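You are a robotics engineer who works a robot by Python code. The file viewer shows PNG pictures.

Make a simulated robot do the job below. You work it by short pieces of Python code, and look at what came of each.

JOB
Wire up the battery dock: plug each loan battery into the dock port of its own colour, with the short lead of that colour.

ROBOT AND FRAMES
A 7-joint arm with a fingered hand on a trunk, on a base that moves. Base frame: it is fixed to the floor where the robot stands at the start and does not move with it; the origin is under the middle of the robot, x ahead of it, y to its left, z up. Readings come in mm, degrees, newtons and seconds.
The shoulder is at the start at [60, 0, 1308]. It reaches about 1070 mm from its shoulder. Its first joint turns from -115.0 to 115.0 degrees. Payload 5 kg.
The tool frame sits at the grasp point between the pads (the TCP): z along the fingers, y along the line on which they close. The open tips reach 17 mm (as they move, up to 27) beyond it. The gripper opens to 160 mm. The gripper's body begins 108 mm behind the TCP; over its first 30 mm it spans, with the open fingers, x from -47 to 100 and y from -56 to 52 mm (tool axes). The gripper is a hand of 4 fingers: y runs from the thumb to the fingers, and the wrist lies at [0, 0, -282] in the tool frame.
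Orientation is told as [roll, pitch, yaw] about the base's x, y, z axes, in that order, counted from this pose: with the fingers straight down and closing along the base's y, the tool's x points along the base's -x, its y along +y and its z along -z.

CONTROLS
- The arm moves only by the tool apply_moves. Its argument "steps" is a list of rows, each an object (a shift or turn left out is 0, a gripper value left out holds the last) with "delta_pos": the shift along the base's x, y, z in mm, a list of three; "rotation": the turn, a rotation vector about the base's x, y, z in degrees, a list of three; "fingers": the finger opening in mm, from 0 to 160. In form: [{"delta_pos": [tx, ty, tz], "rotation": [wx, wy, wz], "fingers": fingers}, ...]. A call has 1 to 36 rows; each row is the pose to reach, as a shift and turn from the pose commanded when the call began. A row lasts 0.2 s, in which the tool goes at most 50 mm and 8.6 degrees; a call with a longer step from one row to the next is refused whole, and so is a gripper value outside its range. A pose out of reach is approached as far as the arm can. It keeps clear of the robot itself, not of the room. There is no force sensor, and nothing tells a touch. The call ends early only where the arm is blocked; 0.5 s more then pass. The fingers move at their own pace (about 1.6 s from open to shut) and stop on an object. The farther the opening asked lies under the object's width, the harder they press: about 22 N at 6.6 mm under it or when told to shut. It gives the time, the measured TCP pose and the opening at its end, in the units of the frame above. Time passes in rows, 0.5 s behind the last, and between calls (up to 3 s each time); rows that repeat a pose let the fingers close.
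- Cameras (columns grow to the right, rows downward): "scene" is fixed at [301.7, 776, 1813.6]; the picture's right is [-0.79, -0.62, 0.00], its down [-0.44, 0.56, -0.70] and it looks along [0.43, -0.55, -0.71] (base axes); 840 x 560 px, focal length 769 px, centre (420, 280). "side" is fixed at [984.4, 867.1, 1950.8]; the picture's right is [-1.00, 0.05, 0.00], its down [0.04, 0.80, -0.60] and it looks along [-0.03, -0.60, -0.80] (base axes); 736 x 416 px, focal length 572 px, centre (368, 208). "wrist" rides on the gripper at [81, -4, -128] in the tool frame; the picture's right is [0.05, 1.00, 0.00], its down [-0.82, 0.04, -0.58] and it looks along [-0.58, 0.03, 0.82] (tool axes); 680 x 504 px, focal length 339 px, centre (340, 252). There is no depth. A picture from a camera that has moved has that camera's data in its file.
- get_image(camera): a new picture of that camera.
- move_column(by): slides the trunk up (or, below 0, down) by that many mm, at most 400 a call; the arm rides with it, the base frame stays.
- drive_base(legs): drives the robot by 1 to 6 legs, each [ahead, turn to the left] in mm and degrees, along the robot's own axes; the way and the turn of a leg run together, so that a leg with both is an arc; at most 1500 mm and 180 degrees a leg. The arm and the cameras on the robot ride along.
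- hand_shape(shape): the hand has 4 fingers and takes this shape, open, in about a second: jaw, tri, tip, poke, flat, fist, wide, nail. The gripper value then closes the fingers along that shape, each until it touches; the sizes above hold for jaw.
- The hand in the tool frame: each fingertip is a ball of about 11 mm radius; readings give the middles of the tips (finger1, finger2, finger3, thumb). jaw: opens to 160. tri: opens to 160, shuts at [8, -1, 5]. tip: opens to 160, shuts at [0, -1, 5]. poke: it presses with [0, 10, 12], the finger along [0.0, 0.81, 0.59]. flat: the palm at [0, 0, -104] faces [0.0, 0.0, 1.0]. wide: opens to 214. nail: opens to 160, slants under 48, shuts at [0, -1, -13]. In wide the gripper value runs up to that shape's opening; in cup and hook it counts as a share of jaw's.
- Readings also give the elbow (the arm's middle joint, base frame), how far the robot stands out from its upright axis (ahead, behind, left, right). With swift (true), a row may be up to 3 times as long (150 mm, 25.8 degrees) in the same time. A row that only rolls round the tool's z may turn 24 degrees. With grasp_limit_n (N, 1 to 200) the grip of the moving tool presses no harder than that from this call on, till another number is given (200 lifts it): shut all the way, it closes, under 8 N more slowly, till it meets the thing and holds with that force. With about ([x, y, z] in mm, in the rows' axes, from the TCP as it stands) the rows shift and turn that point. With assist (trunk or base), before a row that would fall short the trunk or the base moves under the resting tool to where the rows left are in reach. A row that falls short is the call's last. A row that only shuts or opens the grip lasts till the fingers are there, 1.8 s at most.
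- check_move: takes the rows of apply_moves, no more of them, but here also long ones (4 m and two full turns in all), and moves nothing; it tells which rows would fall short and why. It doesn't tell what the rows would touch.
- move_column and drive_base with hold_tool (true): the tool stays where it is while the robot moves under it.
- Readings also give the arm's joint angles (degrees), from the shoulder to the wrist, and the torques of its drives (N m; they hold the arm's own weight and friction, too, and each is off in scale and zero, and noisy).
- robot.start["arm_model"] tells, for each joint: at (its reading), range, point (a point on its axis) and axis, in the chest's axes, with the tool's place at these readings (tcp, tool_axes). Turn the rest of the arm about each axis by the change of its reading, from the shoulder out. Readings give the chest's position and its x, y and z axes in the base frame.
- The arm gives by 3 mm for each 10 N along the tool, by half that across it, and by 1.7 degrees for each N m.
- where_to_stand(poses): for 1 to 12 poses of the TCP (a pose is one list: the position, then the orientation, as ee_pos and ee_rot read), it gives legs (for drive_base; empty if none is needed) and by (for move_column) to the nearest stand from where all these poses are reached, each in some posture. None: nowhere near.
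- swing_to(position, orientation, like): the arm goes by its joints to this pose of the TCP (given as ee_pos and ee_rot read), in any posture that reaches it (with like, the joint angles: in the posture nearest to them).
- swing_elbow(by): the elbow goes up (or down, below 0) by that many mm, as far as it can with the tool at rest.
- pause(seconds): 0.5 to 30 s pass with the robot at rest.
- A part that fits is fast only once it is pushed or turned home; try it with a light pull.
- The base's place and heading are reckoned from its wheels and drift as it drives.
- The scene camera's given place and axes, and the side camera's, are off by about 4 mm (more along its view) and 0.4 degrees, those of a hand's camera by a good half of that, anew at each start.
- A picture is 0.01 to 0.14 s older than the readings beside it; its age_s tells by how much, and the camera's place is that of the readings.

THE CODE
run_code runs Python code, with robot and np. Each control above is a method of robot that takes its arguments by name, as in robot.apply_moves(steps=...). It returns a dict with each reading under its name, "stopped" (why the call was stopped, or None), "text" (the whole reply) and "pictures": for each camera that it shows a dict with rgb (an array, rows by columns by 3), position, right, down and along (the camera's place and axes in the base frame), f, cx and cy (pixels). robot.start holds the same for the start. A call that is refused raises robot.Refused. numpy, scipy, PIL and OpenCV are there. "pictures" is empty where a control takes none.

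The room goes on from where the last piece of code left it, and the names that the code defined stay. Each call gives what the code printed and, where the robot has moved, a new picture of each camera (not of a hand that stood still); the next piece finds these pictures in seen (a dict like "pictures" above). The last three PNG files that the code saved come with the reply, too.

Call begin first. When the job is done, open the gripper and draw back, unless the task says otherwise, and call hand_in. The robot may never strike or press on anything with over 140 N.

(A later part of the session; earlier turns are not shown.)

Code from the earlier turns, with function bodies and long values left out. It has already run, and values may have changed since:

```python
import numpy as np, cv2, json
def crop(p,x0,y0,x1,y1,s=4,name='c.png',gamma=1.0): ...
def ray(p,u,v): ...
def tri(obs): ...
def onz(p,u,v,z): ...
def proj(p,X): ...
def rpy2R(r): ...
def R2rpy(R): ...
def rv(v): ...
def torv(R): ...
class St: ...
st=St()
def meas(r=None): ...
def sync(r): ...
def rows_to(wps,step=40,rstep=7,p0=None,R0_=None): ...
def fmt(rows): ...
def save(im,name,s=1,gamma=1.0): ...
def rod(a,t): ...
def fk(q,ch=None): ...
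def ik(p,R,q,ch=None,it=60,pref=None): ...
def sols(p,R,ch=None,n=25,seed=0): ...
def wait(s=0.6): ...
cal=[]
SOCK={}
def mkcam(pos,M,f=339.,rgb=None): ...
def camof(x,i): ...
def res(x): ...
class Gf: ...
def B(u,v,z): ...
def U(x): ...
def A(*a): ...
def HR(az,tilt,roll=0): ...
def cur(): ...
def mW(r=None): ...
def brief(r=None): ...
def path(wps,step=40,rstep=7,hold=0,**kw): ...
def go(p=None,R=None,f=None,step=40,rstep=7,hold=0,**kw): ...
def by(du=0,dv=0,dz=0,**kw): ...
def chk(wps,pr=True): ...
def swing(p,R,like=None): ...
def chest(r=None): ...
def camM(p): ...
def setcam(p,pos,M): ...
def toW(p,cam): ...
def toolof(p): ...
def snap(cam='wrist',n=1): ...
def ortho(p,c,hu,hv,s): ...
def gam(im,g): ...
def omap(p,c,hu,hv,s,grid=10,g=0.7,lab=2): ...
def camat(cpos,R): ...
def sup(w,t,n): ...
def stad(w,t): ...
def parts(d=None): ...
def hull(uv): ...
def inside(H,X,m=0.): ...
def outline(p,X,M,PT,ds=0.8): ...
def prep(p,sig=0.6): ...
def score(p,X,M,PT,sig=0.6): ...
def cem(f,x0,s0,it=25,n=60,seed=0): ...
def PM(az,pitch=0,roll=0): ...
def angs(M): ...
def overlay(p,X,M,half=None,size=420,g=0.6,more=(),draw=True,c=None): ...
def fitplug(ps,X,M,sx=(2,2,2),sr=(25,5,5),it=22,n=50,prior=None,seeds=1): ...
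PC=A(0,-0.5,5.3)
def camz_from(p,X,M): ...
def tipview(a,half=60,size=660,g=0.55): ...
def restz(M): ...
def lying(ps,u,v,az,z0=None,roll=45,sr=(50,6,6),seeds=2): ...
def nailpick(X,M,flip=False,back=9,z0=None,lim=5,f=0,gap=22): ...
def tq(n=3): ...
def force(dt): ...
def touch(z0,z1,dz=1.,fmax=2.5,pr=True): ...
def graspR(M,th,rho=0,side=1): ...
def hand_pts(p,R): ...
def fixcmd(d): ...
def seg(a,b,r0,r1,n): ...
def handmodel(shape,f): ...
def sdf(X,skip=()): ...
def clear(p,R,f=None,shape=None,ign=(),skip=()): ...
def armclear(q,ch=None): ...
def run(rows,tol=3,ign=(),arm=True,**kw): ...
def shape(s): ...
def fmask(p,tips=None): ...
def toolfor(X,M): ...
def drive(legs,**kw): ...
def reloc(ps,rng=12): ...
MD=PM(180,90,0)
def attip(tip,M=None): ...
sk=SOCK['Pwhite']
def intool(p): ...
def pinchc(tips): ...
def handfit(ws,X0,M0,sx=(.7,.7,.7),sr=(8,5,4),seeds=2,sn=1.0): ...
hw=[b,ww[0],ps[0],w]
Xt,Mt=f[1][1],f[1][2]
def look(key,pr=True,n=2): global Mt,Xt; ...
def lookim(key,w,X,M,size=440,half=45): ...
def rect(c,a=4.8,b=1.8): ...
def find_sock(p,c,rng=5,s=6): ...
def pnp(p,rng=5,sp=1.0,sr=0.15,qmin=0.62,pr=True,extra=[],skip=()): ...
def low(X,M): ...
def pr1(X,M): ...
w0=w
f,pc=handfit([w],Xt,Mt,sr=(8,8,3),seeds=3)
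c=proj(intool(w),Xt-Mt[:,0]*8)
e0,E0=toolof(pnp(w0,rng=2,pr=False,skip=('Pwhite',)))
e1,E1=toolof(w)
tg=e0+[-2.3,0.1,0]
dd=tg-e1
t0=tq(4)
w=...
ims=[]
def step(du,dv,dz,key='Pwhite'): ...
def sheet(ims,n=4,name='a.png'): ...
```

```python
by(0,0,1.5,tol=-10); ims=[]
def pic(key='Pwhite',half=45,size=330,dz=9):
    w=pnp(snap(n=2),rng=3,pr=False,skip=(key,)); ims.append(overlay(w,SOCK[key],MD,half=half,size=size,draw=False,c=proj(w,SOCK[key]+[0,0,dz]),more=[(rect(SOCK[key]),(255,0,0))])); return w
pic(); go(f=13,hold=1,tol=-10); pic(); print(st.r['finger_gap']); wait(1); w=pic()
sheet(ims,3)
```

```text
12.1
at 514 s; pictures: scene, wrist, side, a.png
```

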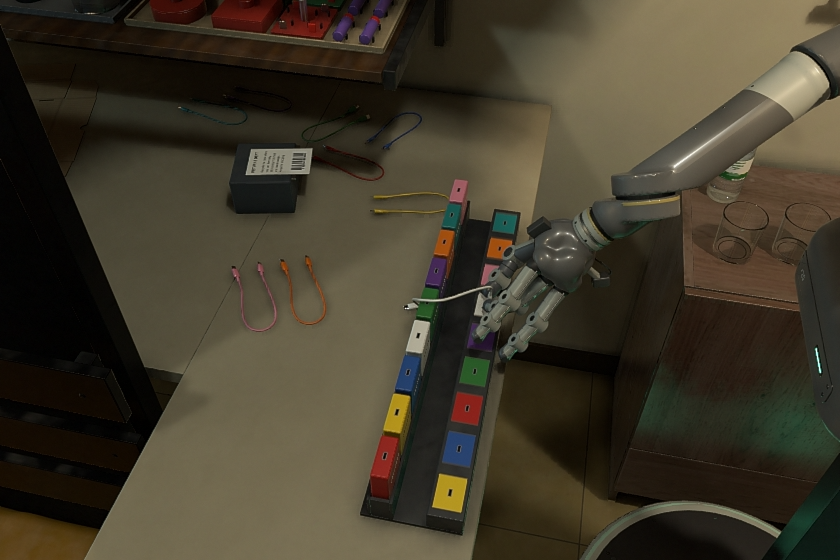

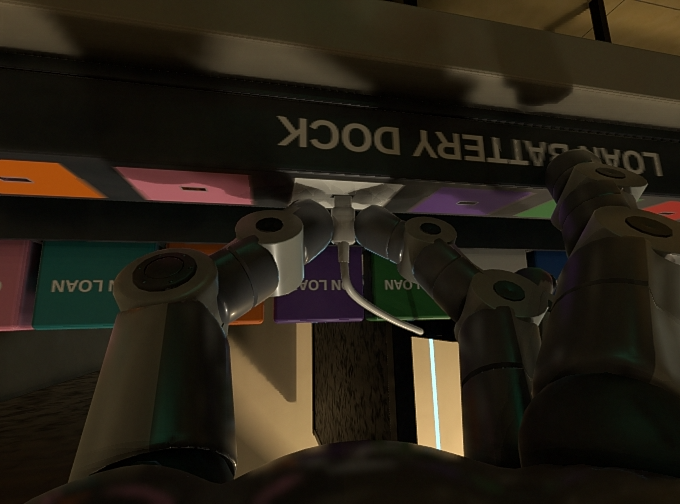

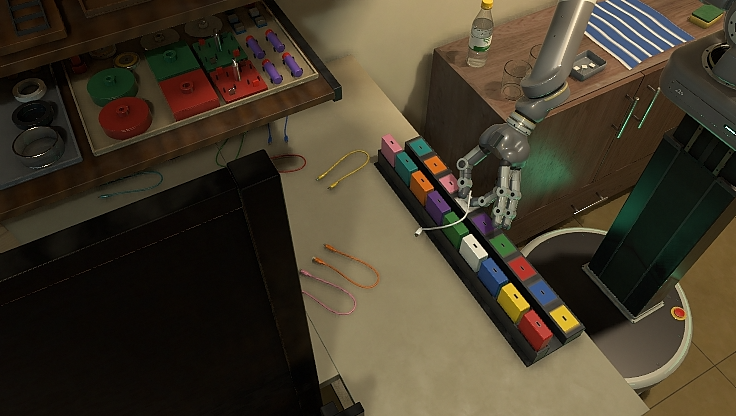

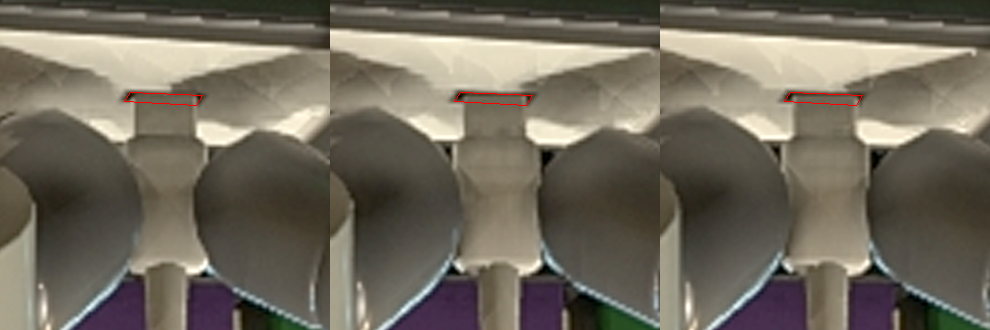

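```python
ims=[]; go(f=17,hold=1,tol=-10); pic(); by(0,0,5,step=3,tol=-10); wait(); w=pic(); print(st.r['finger_gap'],st.r['fingertips'])
w['mask']=None; e,E=toolof(w); print(e+E@PC-sk)
f=fitplug([w],sk+[0,0,5.5],MD,sx=(.3,.5,1),sr=(5,6,3),seeds=2,prior=lambda X,M:0.01*((X+M[:,0]*5-sk)[0]**2))
for s,X,M in f: print(round(s,3),X-sk,torv(M@MD.T))
ims.append(lookim('Pwhite',w,*f[0][1:],size=330)); sheet(ims,3)
```

```text
16.1 [[29.6, 94.5, 4.4], [0.1, 16.2, 4.8], [-30.1, 98.9, 3.5], [-0.2, -19.2, 3.0]]
[-2.31 -0.45 20.87]
0.721 [0.1  0.15 7.01] [ 0.81  3.87 -3.67]
0.721 [0.   0.11 7.07] [ 0.77  3.36 -5.56]
at 516 s; pictures: scene, wrist, side, a.png
```

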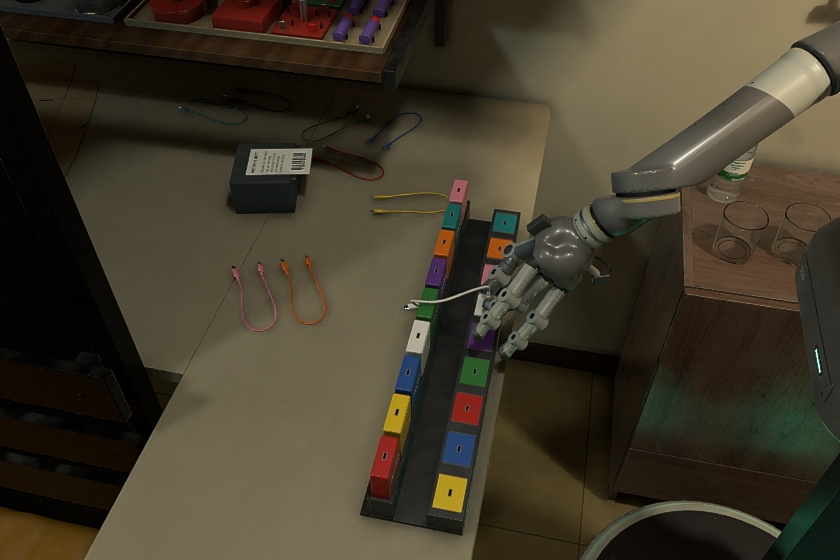

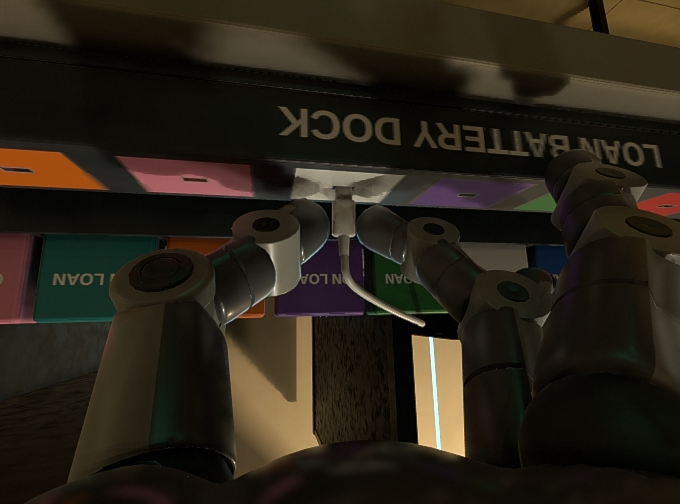

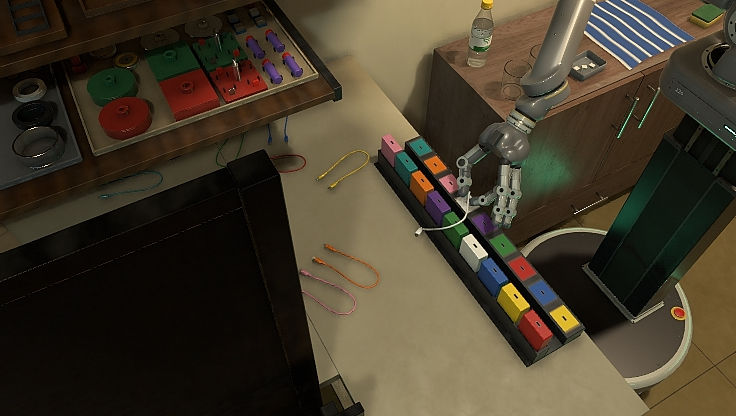

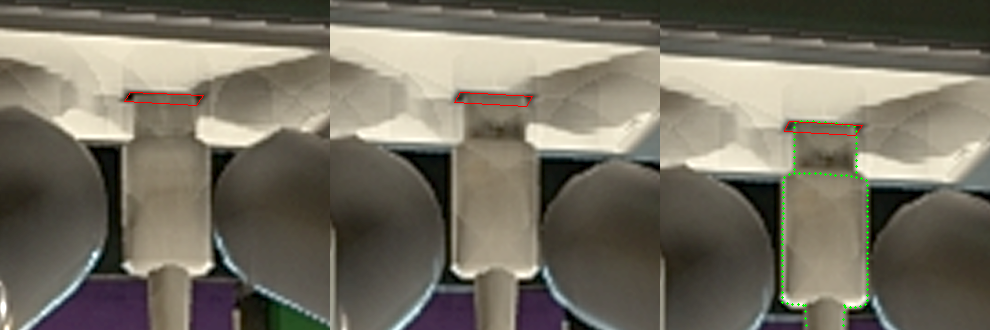

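```python
ims=[]; by(2.0,0.2,0,tol=-10); wait(); w=pic(); e,E=toolof(w); print(e+E@PC-sk)
go(f=6,grasp_limit_n=200,hold=2,tol=-10); wait(); pic(); print(st.r['finger_gap']); t0=tq(3)
for i in range(7):
    by(0,0,-1,tol=-10); F=force(tq(2)-t0); w=pic(); e,E=toolof(w); print((e+E@PC-sk).round(2),'F',F.round(1),st.r['finger_gap'])
    if F[2]>12: break
sheet(ims,4)
```

```text
[-0.36 -0.2  20.77]
10.6
[-0.62  0.1  20.35] F [ 0.5 -0.5  0.7] 10.4
[-0.69  0.01 19.95] F [ 0.5 -0.1  1.7] 10.3
[-0.86  0.04 19.83] F [0.6 0.1 2.6] 10.3
[-1.    0.34 19.43] F [ 0.7 -0.   4.7] 10.1
[-0.94  0.05 19.19] F [0.4 0.5 7.3] 9.8
[-1.05  0.16 18.8 ] F [ 0.9 -0.5  9.2] 9.8
[-1.18  0.33 18.22] F [ 0.7 -0.8 11.2] 9.9
at 527 s; pictures: scene, wrist, side, a.png
```

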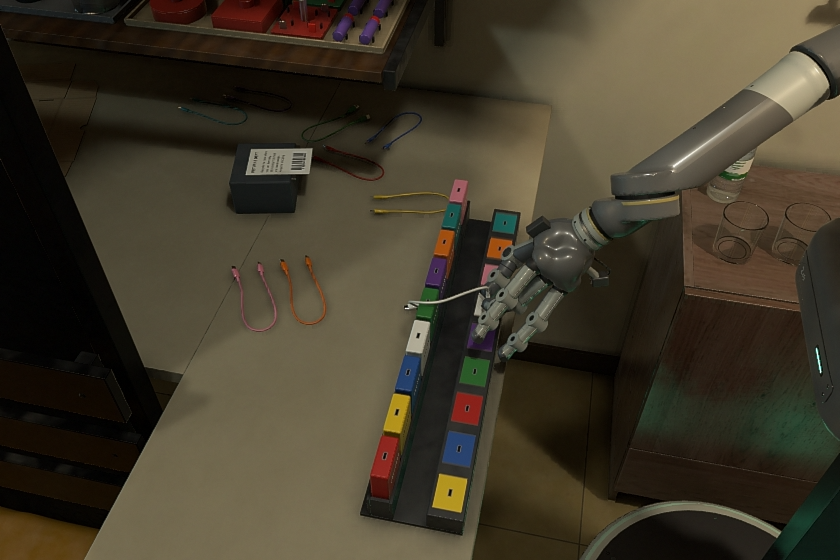

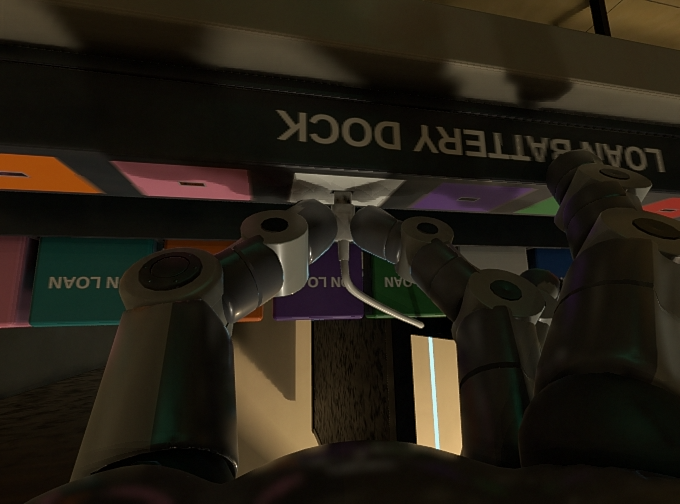

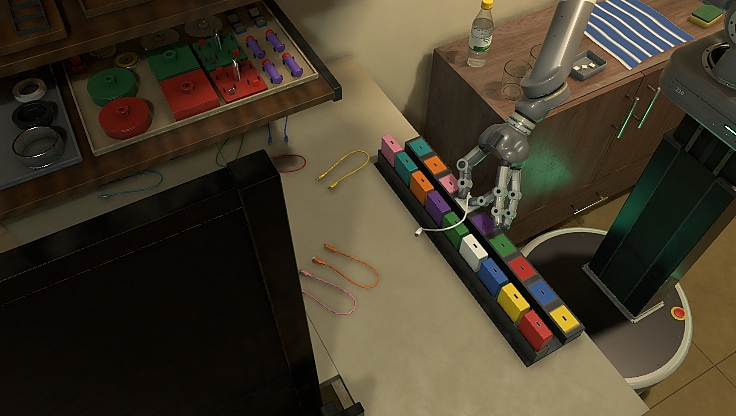

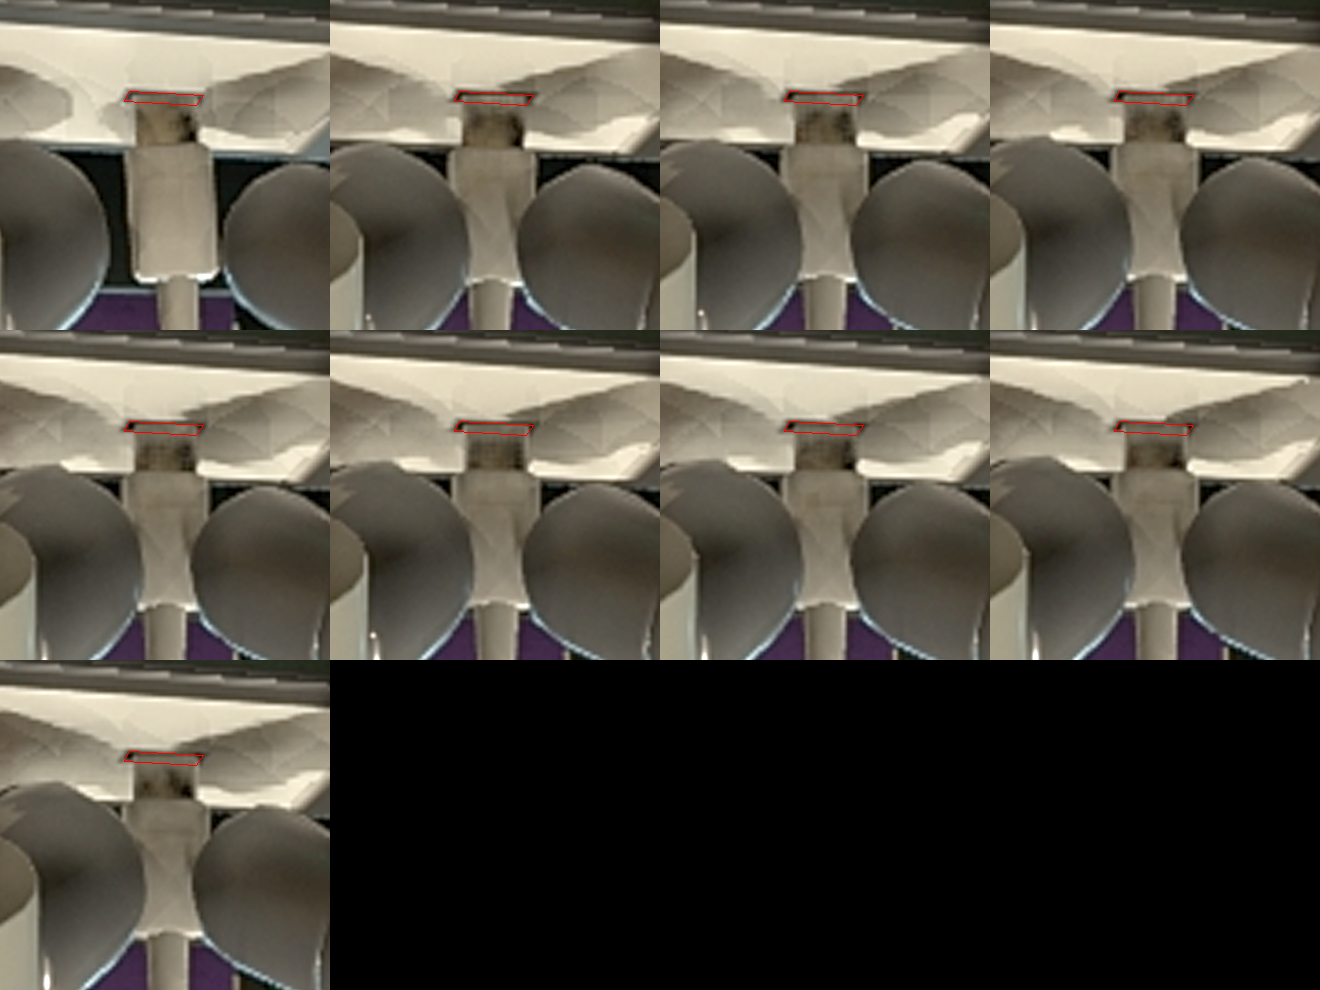

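```python
def pivot(rot,about=None,rstep=3,**kw):
    p,R=cur(); c=p+R@PC if about is None else np.array(about,float); n=int(np.ceil(np.linalg.norm(rot)/rstep))
    return path([(c+rv(np.array(rot)*i/n)@(p-c),rv(np.array(rot)*i/n)@R) for i in range(1,n+1)],**kw)
ims=[]; by(0.5,0,3,tol=-10); print(force(tq(2)-t0))
for i in range(4):
    pivot(cur()[1][:,1]*7.5,tol=-10); w=pic(); e,E=toolof(w); print((e+E@PC-sk).round(2),np.degrees(np.arccos(-E[2,2])).round(1),st.r['finger_gap'])
sheet(ims,4)
```

```text
[0.15 0.27 4.59]
[ 0.73  0.36 19.28] 36.8 9.9
[ 0.96  0.75 19.06] 29.3 9.9
[ 2.08  0.97 18.5 ] 22.5 9.9
[ 2.05  0.55 18.78] 15.0 9.8
at 532 s; pictures: scene, wrist, side, a.png
```

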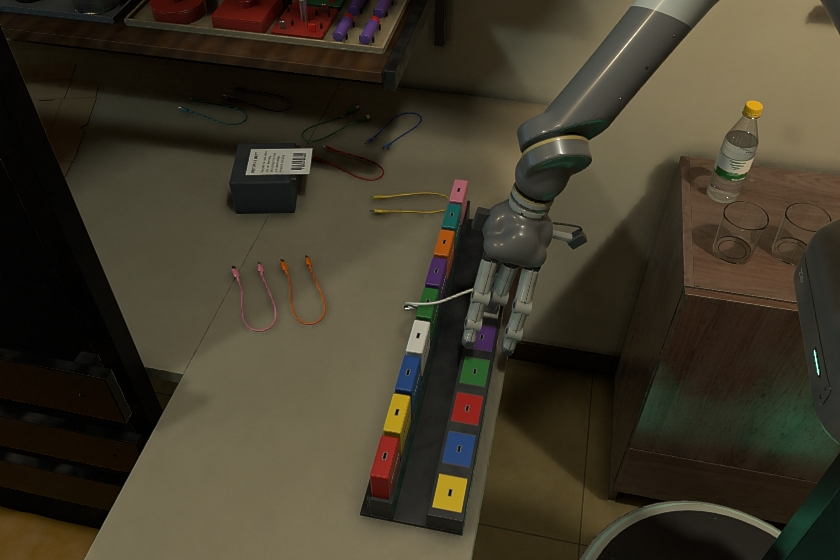

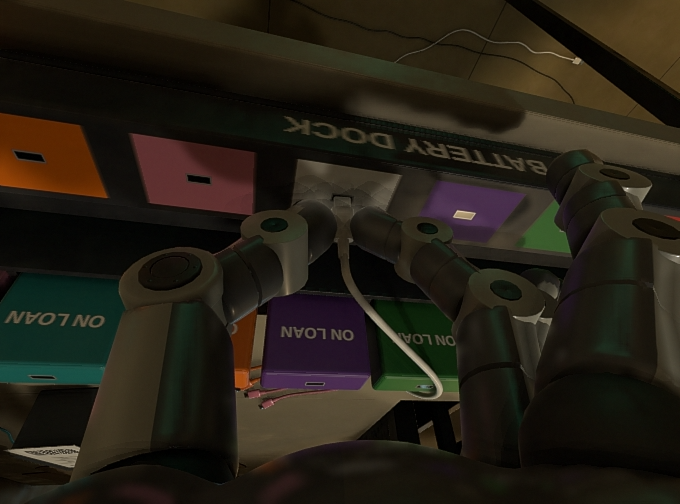

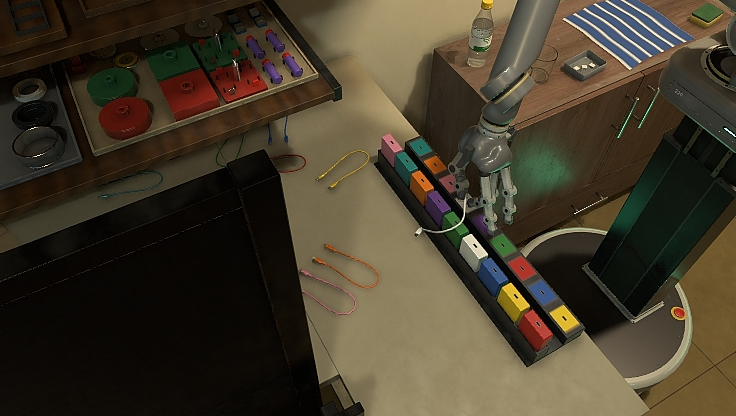

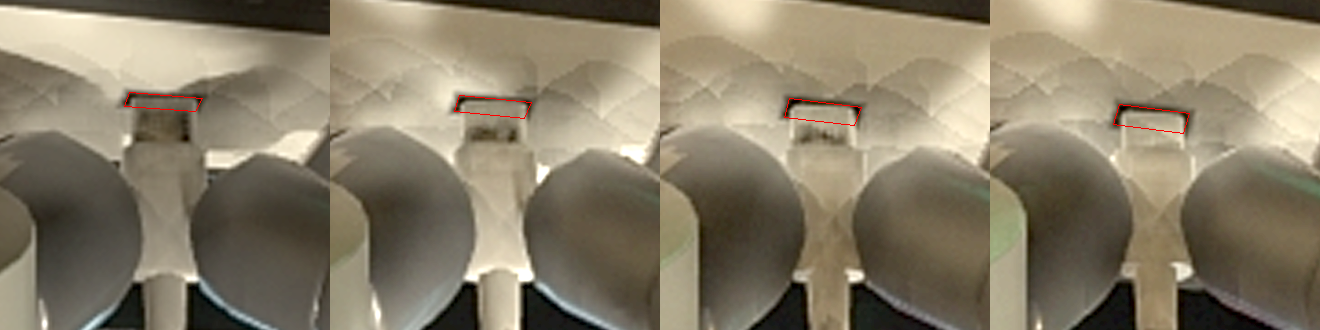

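```python
w=pnp(snap(n=6),rng=3,skip=('Pwhite',)); fmask(w); e,E=toolof(w); print(e+E@PC-sk, e-cur()[0])
def fitin(w,key,h=6.0,seeds=3):
    sk=SOCK[key]
    def pr(X,M):
        q=X+M[:,0]*((sk[2]-X[2])/M[2,0])-sk; return 0.01*(q[0]**2+q[1]**2)/0.25
    return fitplug([w],sk+[0,0,h],MD,sx=(.3,.3,1.5),sr=(6,6,3),seeds=seeds,prior=pr)
f=fitin(w,'Pwhite')
for s,X,M in f: print(round(s,3),X-sk,torv(M@MD.T))
c=proj(w,sk+[0,0,14])
save(np.hstack([overlay(w,*f[0][1:],size=660,half=40,draw=dr,c=c) for dr in (True,False)]),'a.png')
```

```text
pnp [-0.88 -1.04 -0.53 -0.08 -0.21 -0.02] n 4 good 4 med 0.14
[ 2.17  0.69 18.79] [-0.41  1.16  0.71]
0.417 [ 0.31 -0.08  7.73] [1.73 2.73 6.96]
0.417 [ 0.28 -0.1   7.75] [1.79 2.73 7.01]
0.417 [ 0.34 -0.06  7.77] [1.47 4.63 7.81]
at 532 s; pictures: a.png
```

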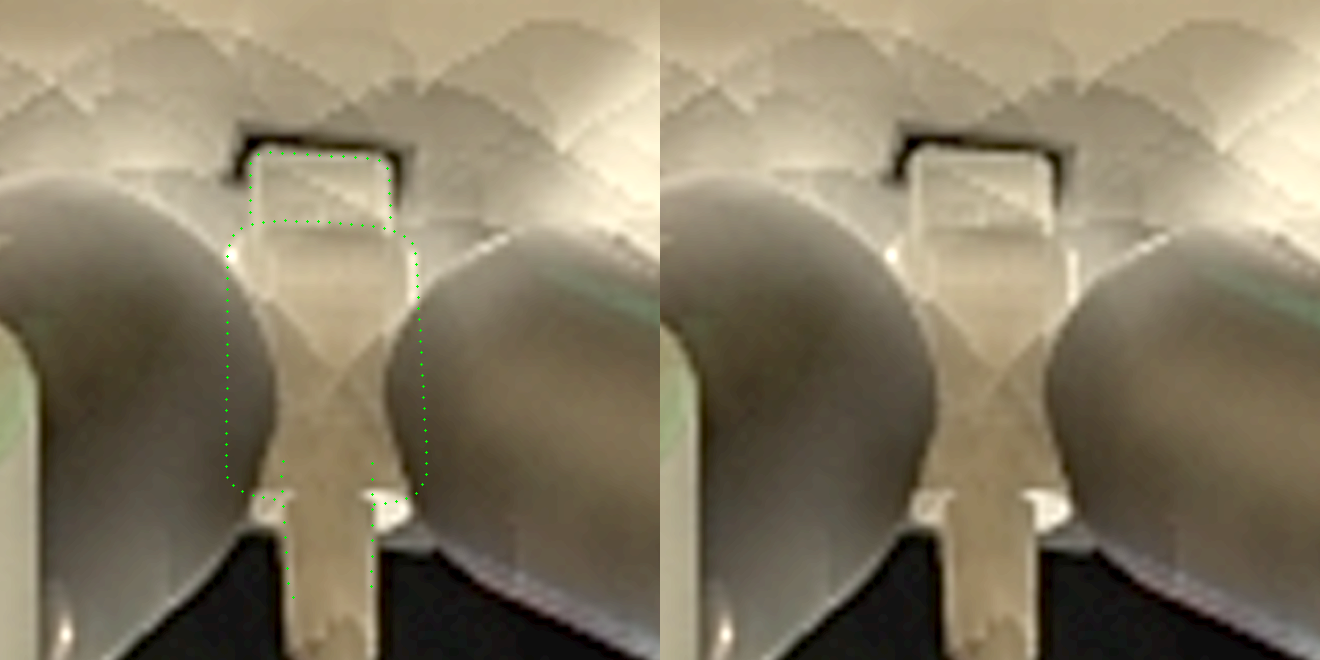

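```python
lib5='''
def ring(H,n):
    E=np.roll(H,-1,0)-H; L=np.linalg.norm(E,axis=1)+1e-9; cs=np.r_[0,np.cumsum(L)]
    s=(np.arange(n)+.5)*cs[-1]/n; k=np.searchsorted(cs,s)-1
    return H[k]+E[k]*((s-cs[k])/L[k])[:,None],np.c_[E[k,1],-E[k,0]]/L[k,None],cs[-1]/n
def outline(p,X,M,PT,ds=0.8):
    W=[X+P@M.T for P in PT]; zc=p.get('zcut')
    if zc is not None and M[2,0]<-0.5:
        t=np.clip((zc-W[0][20:,2])/-M[2,0],0,7.0); W[0][20:]-=t[:,None]*M[:,0]
    UV=[proj(p,w) for w in W]; Hs=[hull(u) for u in UV]
    da=(p['position']-X)@M[:,0]; front=da>-8
    order=[0,1,2] if front else [2,1,0]; out=[]
    ax=UV[2][20:].mean(0)-UV[2][:20].mean(0); ax/=np.linalg.norm(ax)+1e-9
    for j,i in enumerate(order):
        n=[40,80,30][i]; Pt,N,l=ring(Hs[i],n); ok=np.ones(n,bool)
        for i2 in order[:j]: ok&=~inside(Hs[i2],Pt,0.3 if i!=1 else -0.3)
        w=np.full(n,l*[1,1,.7][i])
        if i==2: w[np.abs(N@ax)>0.6]*=0.3
        out.append((Pt[ok],N[ok],w[ok]))
    Pt,N,l=ring(hull(UV[1][20:] if front else UV[1][:20]),30)
    ok=((N@ax)*(1 if front else -1)>0.35)&~inside(Hs[0 if front else 2],Pt,0.3)
    out.append((Pt[ok],N[ok],np.full(ok.sum(),l)))
    return [np.concatenate(z) for z in zip(*out)]
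def fitin(w,key,h=6.0,seeds=3,sr=(6,12,3),M0=None):
    sk=SOCK[key]; w['zcut']=sk[2]
    def pr(X,M):
        q=X+M[:,0]*((sk[2]-X[2])/M[2,0])-sk; return 0.01*(q[0]**2+q[1]**2)/0.25
    return fitplug([w],sk+[0,0,h],MD if M0 is None else M0,sx=(1.5,.5,1.5),sr=sr,seeds=seeds,prior=pr,it=30)
'''
exec(lib5)
best=[]
for pit in (0,15):
    f=fitin(w,'Pwhite',M0=rv([0,pit,0])@MD,seeds=2); best+=f
best.sort(key=lambda r:-r[0])
for s,X,M in best: print(round(s,3),X-sk,torv(M@MD.T),'pinch',M.T@(e+E@pinchc(w['tips'])-X))
save(np.hstack([overlay(w,*best[0][1:],size=660,half=40,draw=dr,c=c) for dr in (True,)]),'a.png')
```

```text
0.42 [2.06 0.37 5.17] [-2.6  20.95  3.22] pinch [-13.8    0.07   4.8 ]
0.42 [1.99 0.42 5.47] [-0.88 19.57 11.62] pinch [-13.65  -0.58   4.22]
0.41 [1.79 0.4  7.02] [-0.77 15.4   5.85] pinch [-12.48  -0.36   2.67]
0.368 [-0.66 -0.33  3.54] [  3.03 -10.23   6.23] pinch [-15.32  -1.49  -6.13]
at 532 s; pictures: a.png
```

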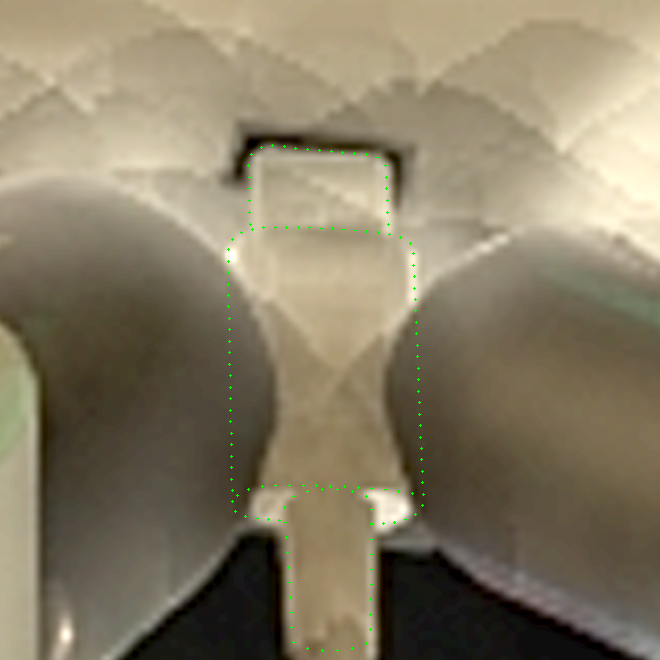

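```python
def circ(p,C,r):
    d=C-p['position']; D=np.linalg.norm(d); d/=D; a=np.cross(d,[.3,.2,1]); a/=np.linalg.norm(a); b=np.cross(d,a); t=np.linspace(0,2*np.pi,40)
    return C-d*r*r/D+np.sqrt(1-r*r/D/D)*r*(np.outer(np.cos(t),a)+np.outer(np.sin(t),b))
ims=[]
for i in range(2):
    pivot([0,-9,0],about=sk,tol=-10); w=pnp(snap(n=3),rng=3,skip=('Pwhite',)); fmask(w); e,E=toolof(w)
    f=fitin(w,'Pwhite',M0=rv([0,10-9*i,0])@MD,seeds=2,sr=(6,6,3))
    for s,X,M in f: print(round(s,3),X-sk,torv(M@MD.T),'pinch',M.T@(e+E@pinchc(w['tips'])-X))
    ims.append(overlay(w,*f[0][1:],size=440,half=40,c=proj(w,sk+[0,0,12])))
q=intool(cal[1]); ims.append(overlay(q,A(0,90,6),MD,size=440,half=40,draw=False,c=proj(q,cal[1]['tips'][1]),more=[(circ(q,cal[1]['tips'][1],10.5),(255,0,0))]))
sheet(ims,3)
```

```text
pnp [-0.75 -0.08 -0.68  0.05 -0.08  0.02] n 5 good 3 med 0.13
0.455 [2.41 0.64 4.07] [-4.57 30.28  8.85] pinch [-11.01   0.2   11.78]
0.441 [0.38 0.2  5.88] [-0.25  4.13  2.34] pinch [-13.44  -0.1    3.49]
pnp [-1.03 -0.41 -1.15 -0.01  0.08 -0.01] n 3 good 3 med 0.03
0.455 [-1.13  0.04  7.63] [-1.28 -9.27 13.25] pinch [-12.17  -1.14   1.71]
0.455 [-1.19  0.03  7.69] [-1.31 -9.33 13.45] pinch [-12.11  -1.15   1.65]
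at 534 s; pictures: scene, wrist, side, a.png
```

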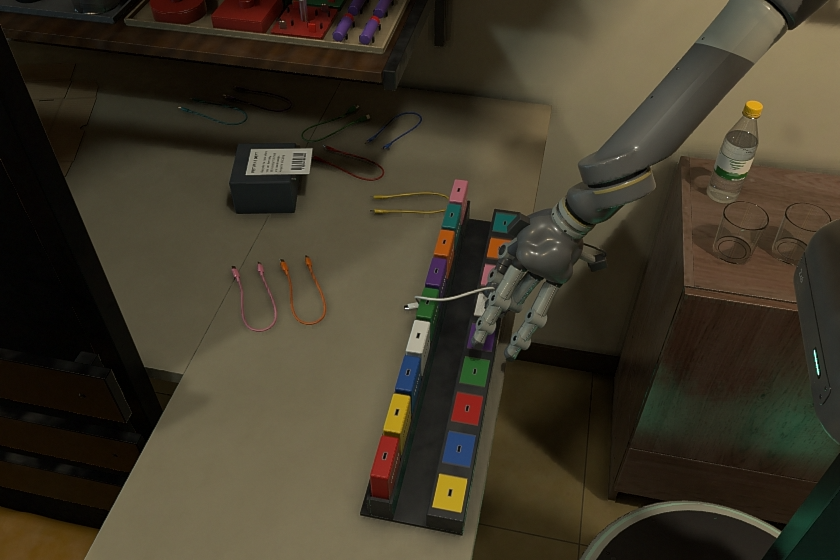

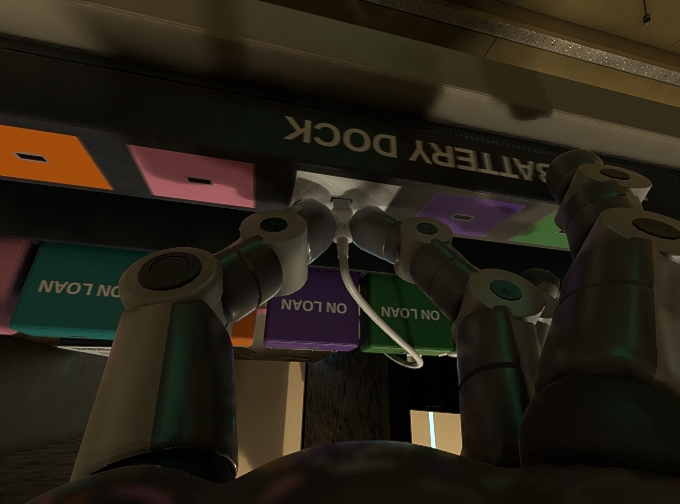

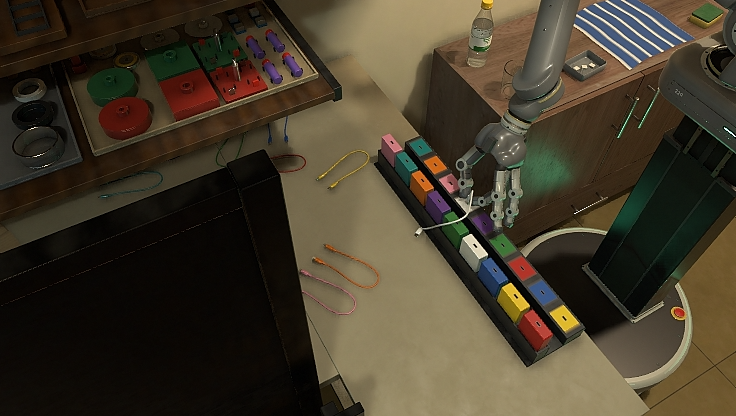

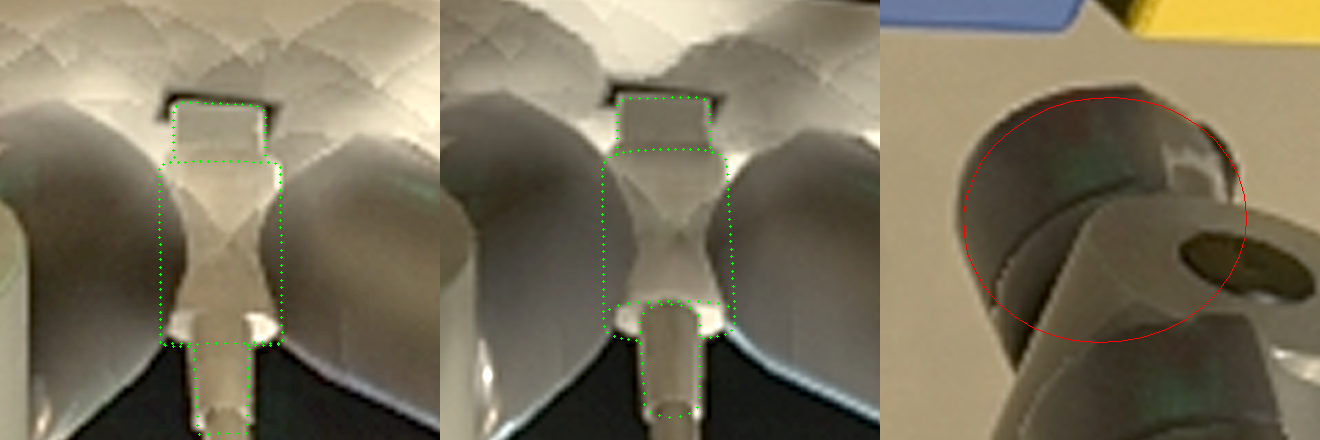

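```python
ims=[]
def rep(tag=''):
    w=pic(half=40,dz=12); e,E=toolof(w); print(tag,(e+E@PC-sk).round(2),'cmd',(cur()[0]+cur()[1]@PC-sk).round(1),'tilt',np.degrees(np.arccos(-E[2,2])).round(1),st.r['finger_gap'])
pivot([0,5,0],about=sk,tol=-10); pivot(cur()[1][:,1]*20,tol=-10); rep('steep')
for i in range(5):
    pivot([0,0,-3.5],about=sk,tol=-10); rep(i)
sheet(ims,3)
```

```text
steep [-1.77  0.6  19.08] cmd [-1.6 -0.5 18.2] tilt 7.4 10.0
0 [-2.52  0.4  18.73] cmd [-1.6 -0.4 18.2] tilt 7.3 10.2
1 [-2.67  0.55 18.87] cmd [-1.6 -0.3 18.2] tilt 7.4 10.2
2 [-2.29  0.66 18.75] cmd [-1.7 -0.2 18.2] tilt 7.1 10.3
3 [-2.62  0.58 18.69] cmd [-1.7 -0.1 18.2] tilt 7.2 10.3
4 [-2.67  0.93 18.65] cmd [-1.7  0.  18.2] tilt 7.4 10.3
at 540 s; pictures: scene, wrist, side, a.png
```

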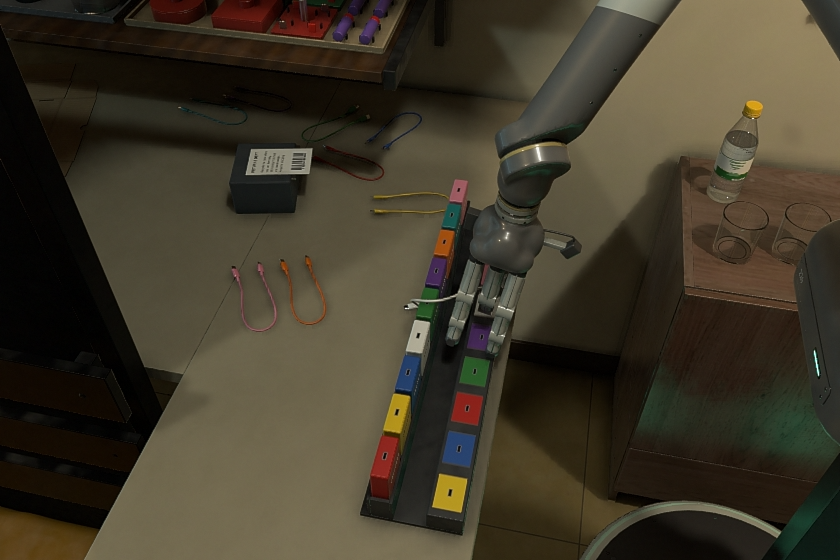

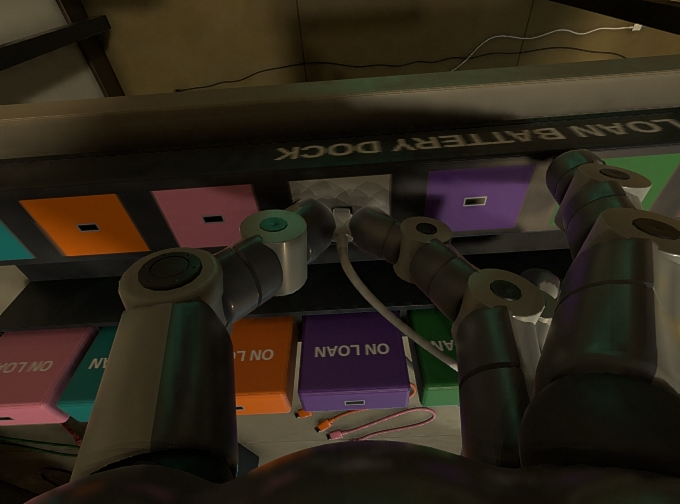

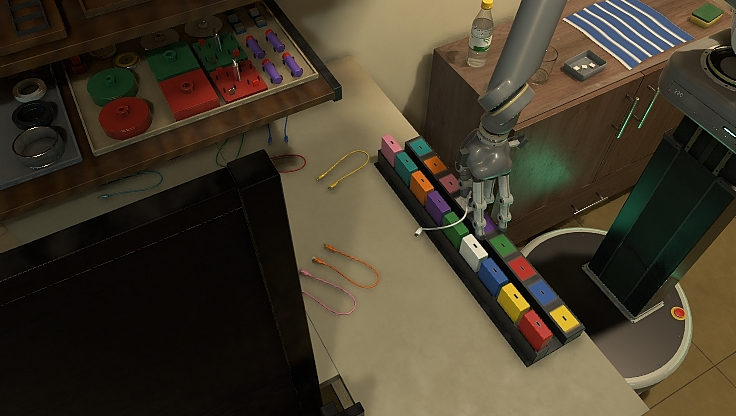

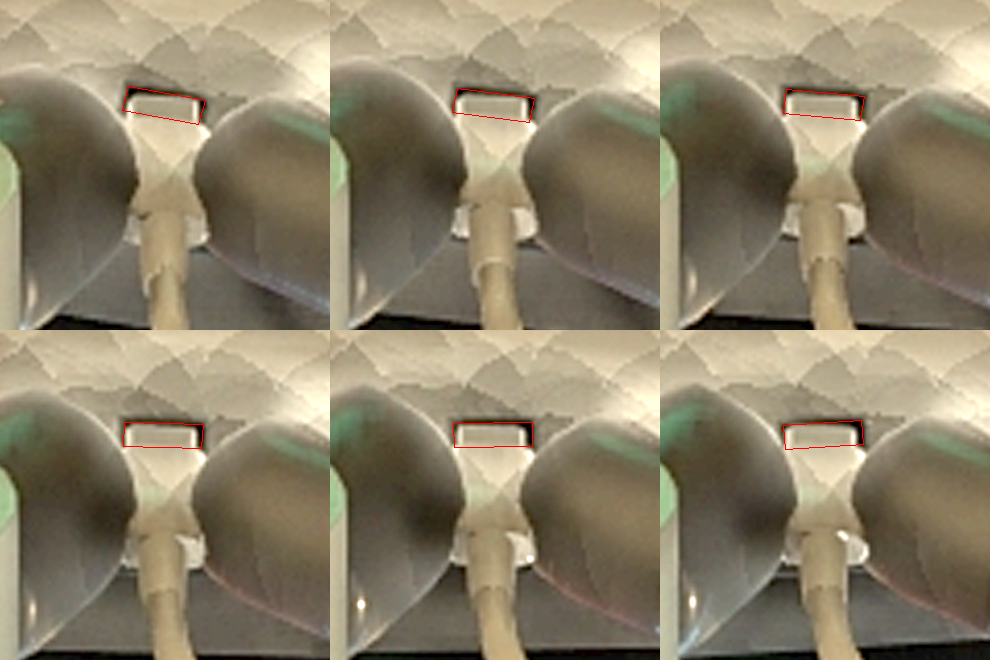

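```python
ims=[]; pivot([0,0,3],about=sk,tol=-10); w=pnp(snap(n=4),rng=3,skip=('Pwhite',)); fmask(w); e,E=toolof(w)
f=fitin(w,'Pwhite',seeds=4,sr=(5,8,3))
for s,X,M in f: print(round(s,3),X-sk,torv(M@MD.T),'pinch',M.T@(e+E@pinchc(w['tips'])-X))
ims.append(overlay(w,*f[0][1:],size=330,half=40,c=proj(w,sk+[0,0,12]))); t0=tq(3)
for i in range(5):
    by(0,0,-0.8,tol=-10); F=force(tq(2)-t0); rep(F.round(1))
sheet(ims,3)
```

```text
pnp [-1.   -0.64 -0.81  0.01 -0.18  0.09] n 4 good 4 med 0.08
0.441 [0.23 0.02 1.42] [-0.27 13.51 -6.92] pinch [-17.11  -0.24   6.68]
0.44 [ 0.25 -0.05  1.42] [-0.35 13.65 -5.48] pinch [-17.09  -0.39   6.73]
0.43 [-0.29 -0.03  3.  ] [-0.6  -1.89 -5.75] pinch [-16.67  -0.59   1.43]
0.42 [-0.05 -0.17  6.46] [ 0.18  0.3  -3.35] pinch [-13.13  -0.98   2.27]
[ 0.4  0.3 -0.6] [-2.69  1.   18.34] cmd [-1.7 -0.1 17.4] tilt 7.2 9.9
[ 0.4 -0.1  1.5] [-2.4   1.   17.98] cmd [-1.7 -0.1 16.6] tilt 7.2 10.2
[-0.6 -0.1  3.4] [-2.21  1.   17.9 ] cmd [-1.7 -0.1 15.8] tilt 7.2 10.2
[-0.5  0.1  4.3] [-2.07  1.18 17.25] cmd [-1.7 -0.1 15. ] tilt 7.2 9.8
[-0.5  0.5  4.7] [-2.85  1.42 16.72] cmd [-1.7 -0.1 14.2] tilt 7.2 9.8
at 547 s; pictures: scene, wrist, side, a.png
```

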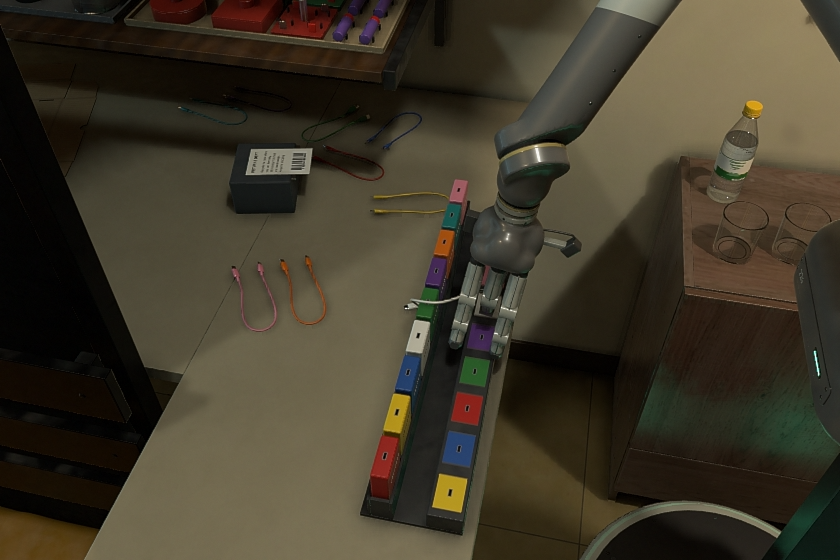

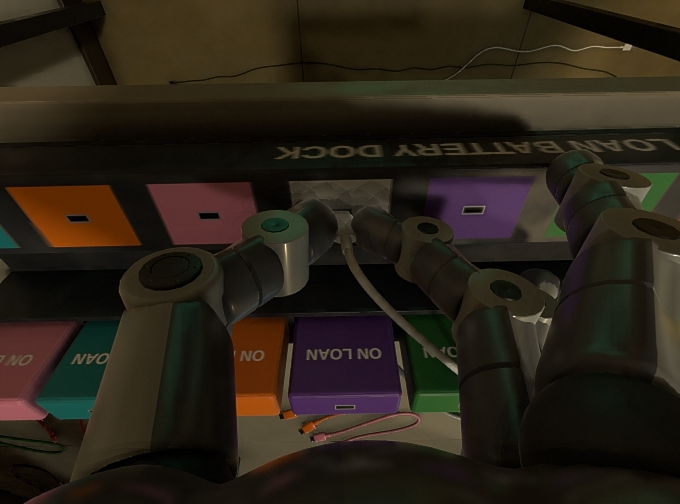

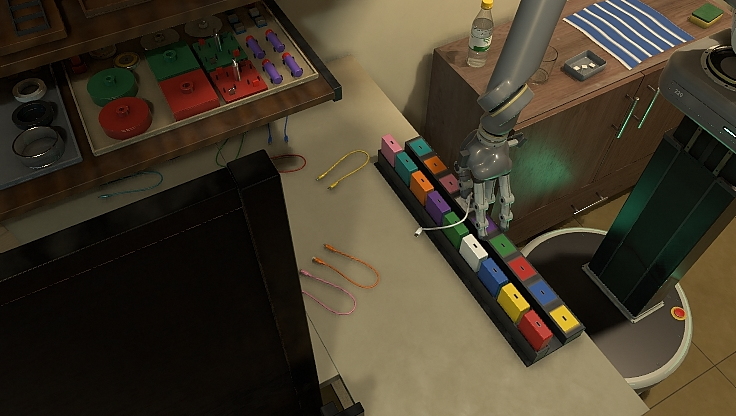

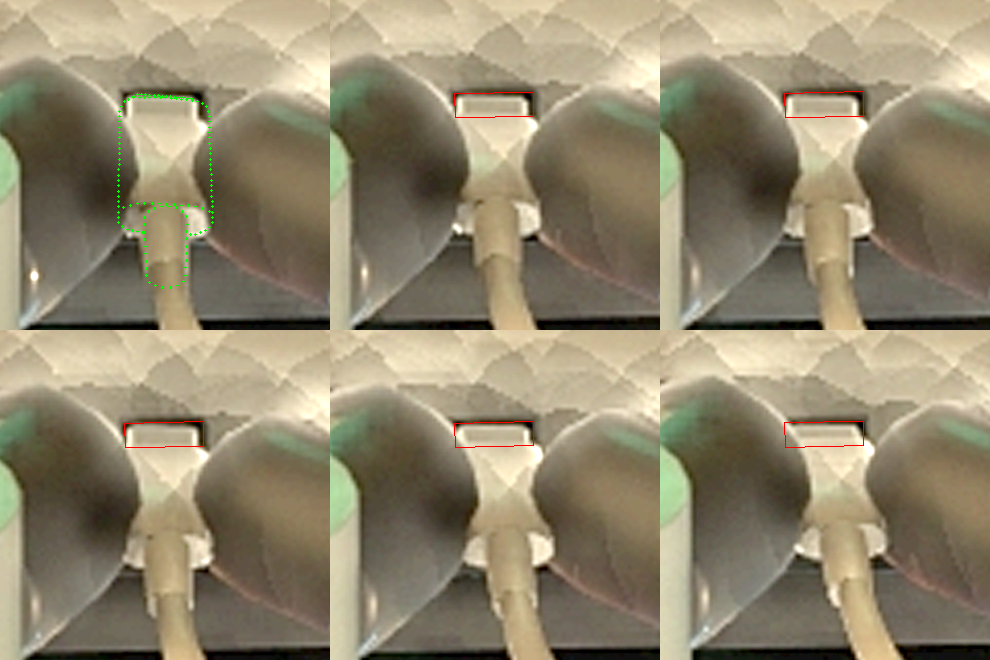

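```python
ims=[]; by(0,0,2.5,tol=-10); go(f=18,hold=2,tol=-10); rep('open')
w=pnp(snap(n=4),rng=3,skip=('Pwhite',)); f=fitin(w,'Pwhite',h=5,seeds=3,sr=(3,6,3))
for s,X,M in f: print(round(s,3),X-sk,torv(M@MD.T))
ims.append(overlay(w,*f[0][1:],size=330,half=40,c=proj(w,sk+[0,0,12])))
by(2.3,-1,10,step=4,tol=-10); wait(); rep('up'); sheet(ims,3)
```

```text
open [-2.88  1.41 16.65] cmd [-1.7 -0.1 16.7] tilt 7.1 17.2
pnp [-0.67 -0.62 -1.89 -0.06 -0.25 -0.  ] n 4 good 4 med 0.10
0.368 [-0.08 -0.14  2.53] [ 6.99  3.13 -2.53]
0.367 [-0.08 -0.17  2.53] [ 6.79  3.22 -2.47]
0.366 [-0.06 -0.01  2.58] [6.94 2.35 0.57]
up [-0.83  0.36 25.96] cmd [ 0.6 -1.1 26.7] tilt 7.2 18.2
at 550 s; pictures: scene, wrist, side, a.png
```

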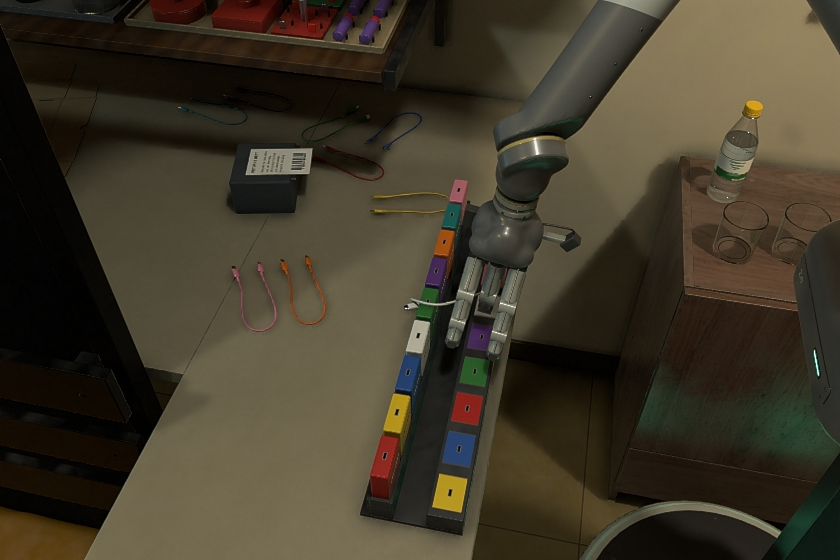

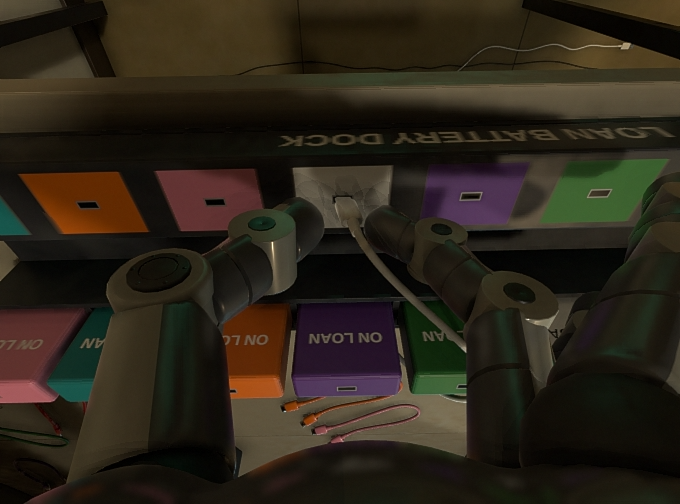

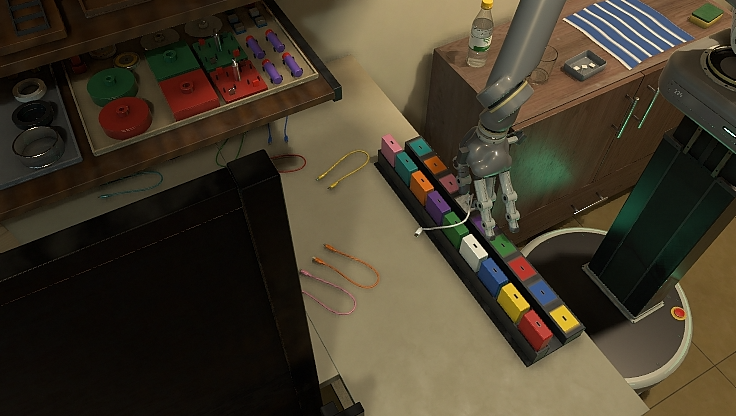

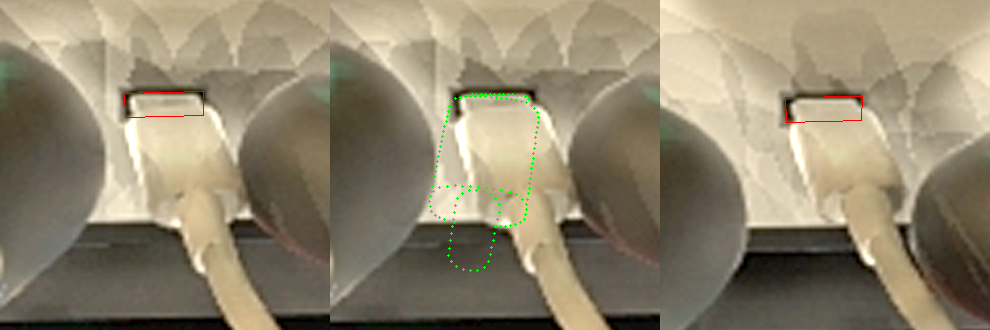

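```python
p0,R0_=cur(); go(f=40,tol=-10); vws=[]
def sv(key):
    w=pnp(snap(n=3),rng=3,skip=(key,)); w['zcut']=SOCK[key][2]; return w
vws.append(sv('Pwhite'))
go(p0+[-8,0,6],rv([0,-28,0])@R0_,step=6); wait(); vws.append(sv('Pwhite'))
def fitinN(ws,key,M0,h=4,sr=(6,8,8),seeds=3):
    sk=SOCK[key]
    def pr(X,M):
        q=X+M[:,0]*((sk[2]-X[2])/M[2,0])-sk; return 0.01*(q[0]**2+q[1]**2)/0.5
    return fitplug(ws,sk-M0[:,0]*h,M0,sx=(1,1,1.5),sr=sr,seeds=seeds,prior=pr,it=30)
f=fitinN(vws,'Pwhite',rv([-12,0,0])@MD)
for s,X,M in f: print(round(s,3),X-sk,torv(M@MD.T))
ims=[overlay(w,*f[0][1:],size=440,half=38,c=proj(w,sk+[0,0,12]),draw=d) for d in (True,False) for w in vws]; sheet(ims,2)
```

```text
pnp [-1.26  0.8  -2.33 -0.14 -0.38 -0.02] n 6 good 6 med 0.07
pnp [-1.39 -0.63 -1.09 -0.07  0.09 -0.04] n 4 good 4 med 0.02
0.565 [-0.75  1.48  5.7 ] [-11.78  -2.35   0.04]
0.565 [-0.73  1.46  5.68] [-11.72  -2.15  -0.22]
0.565 [-0.71  1.49  5.65] [-11.69  -2.24  -0.04]
at 554 s; pictures: scene, wrist, side, a.png
```

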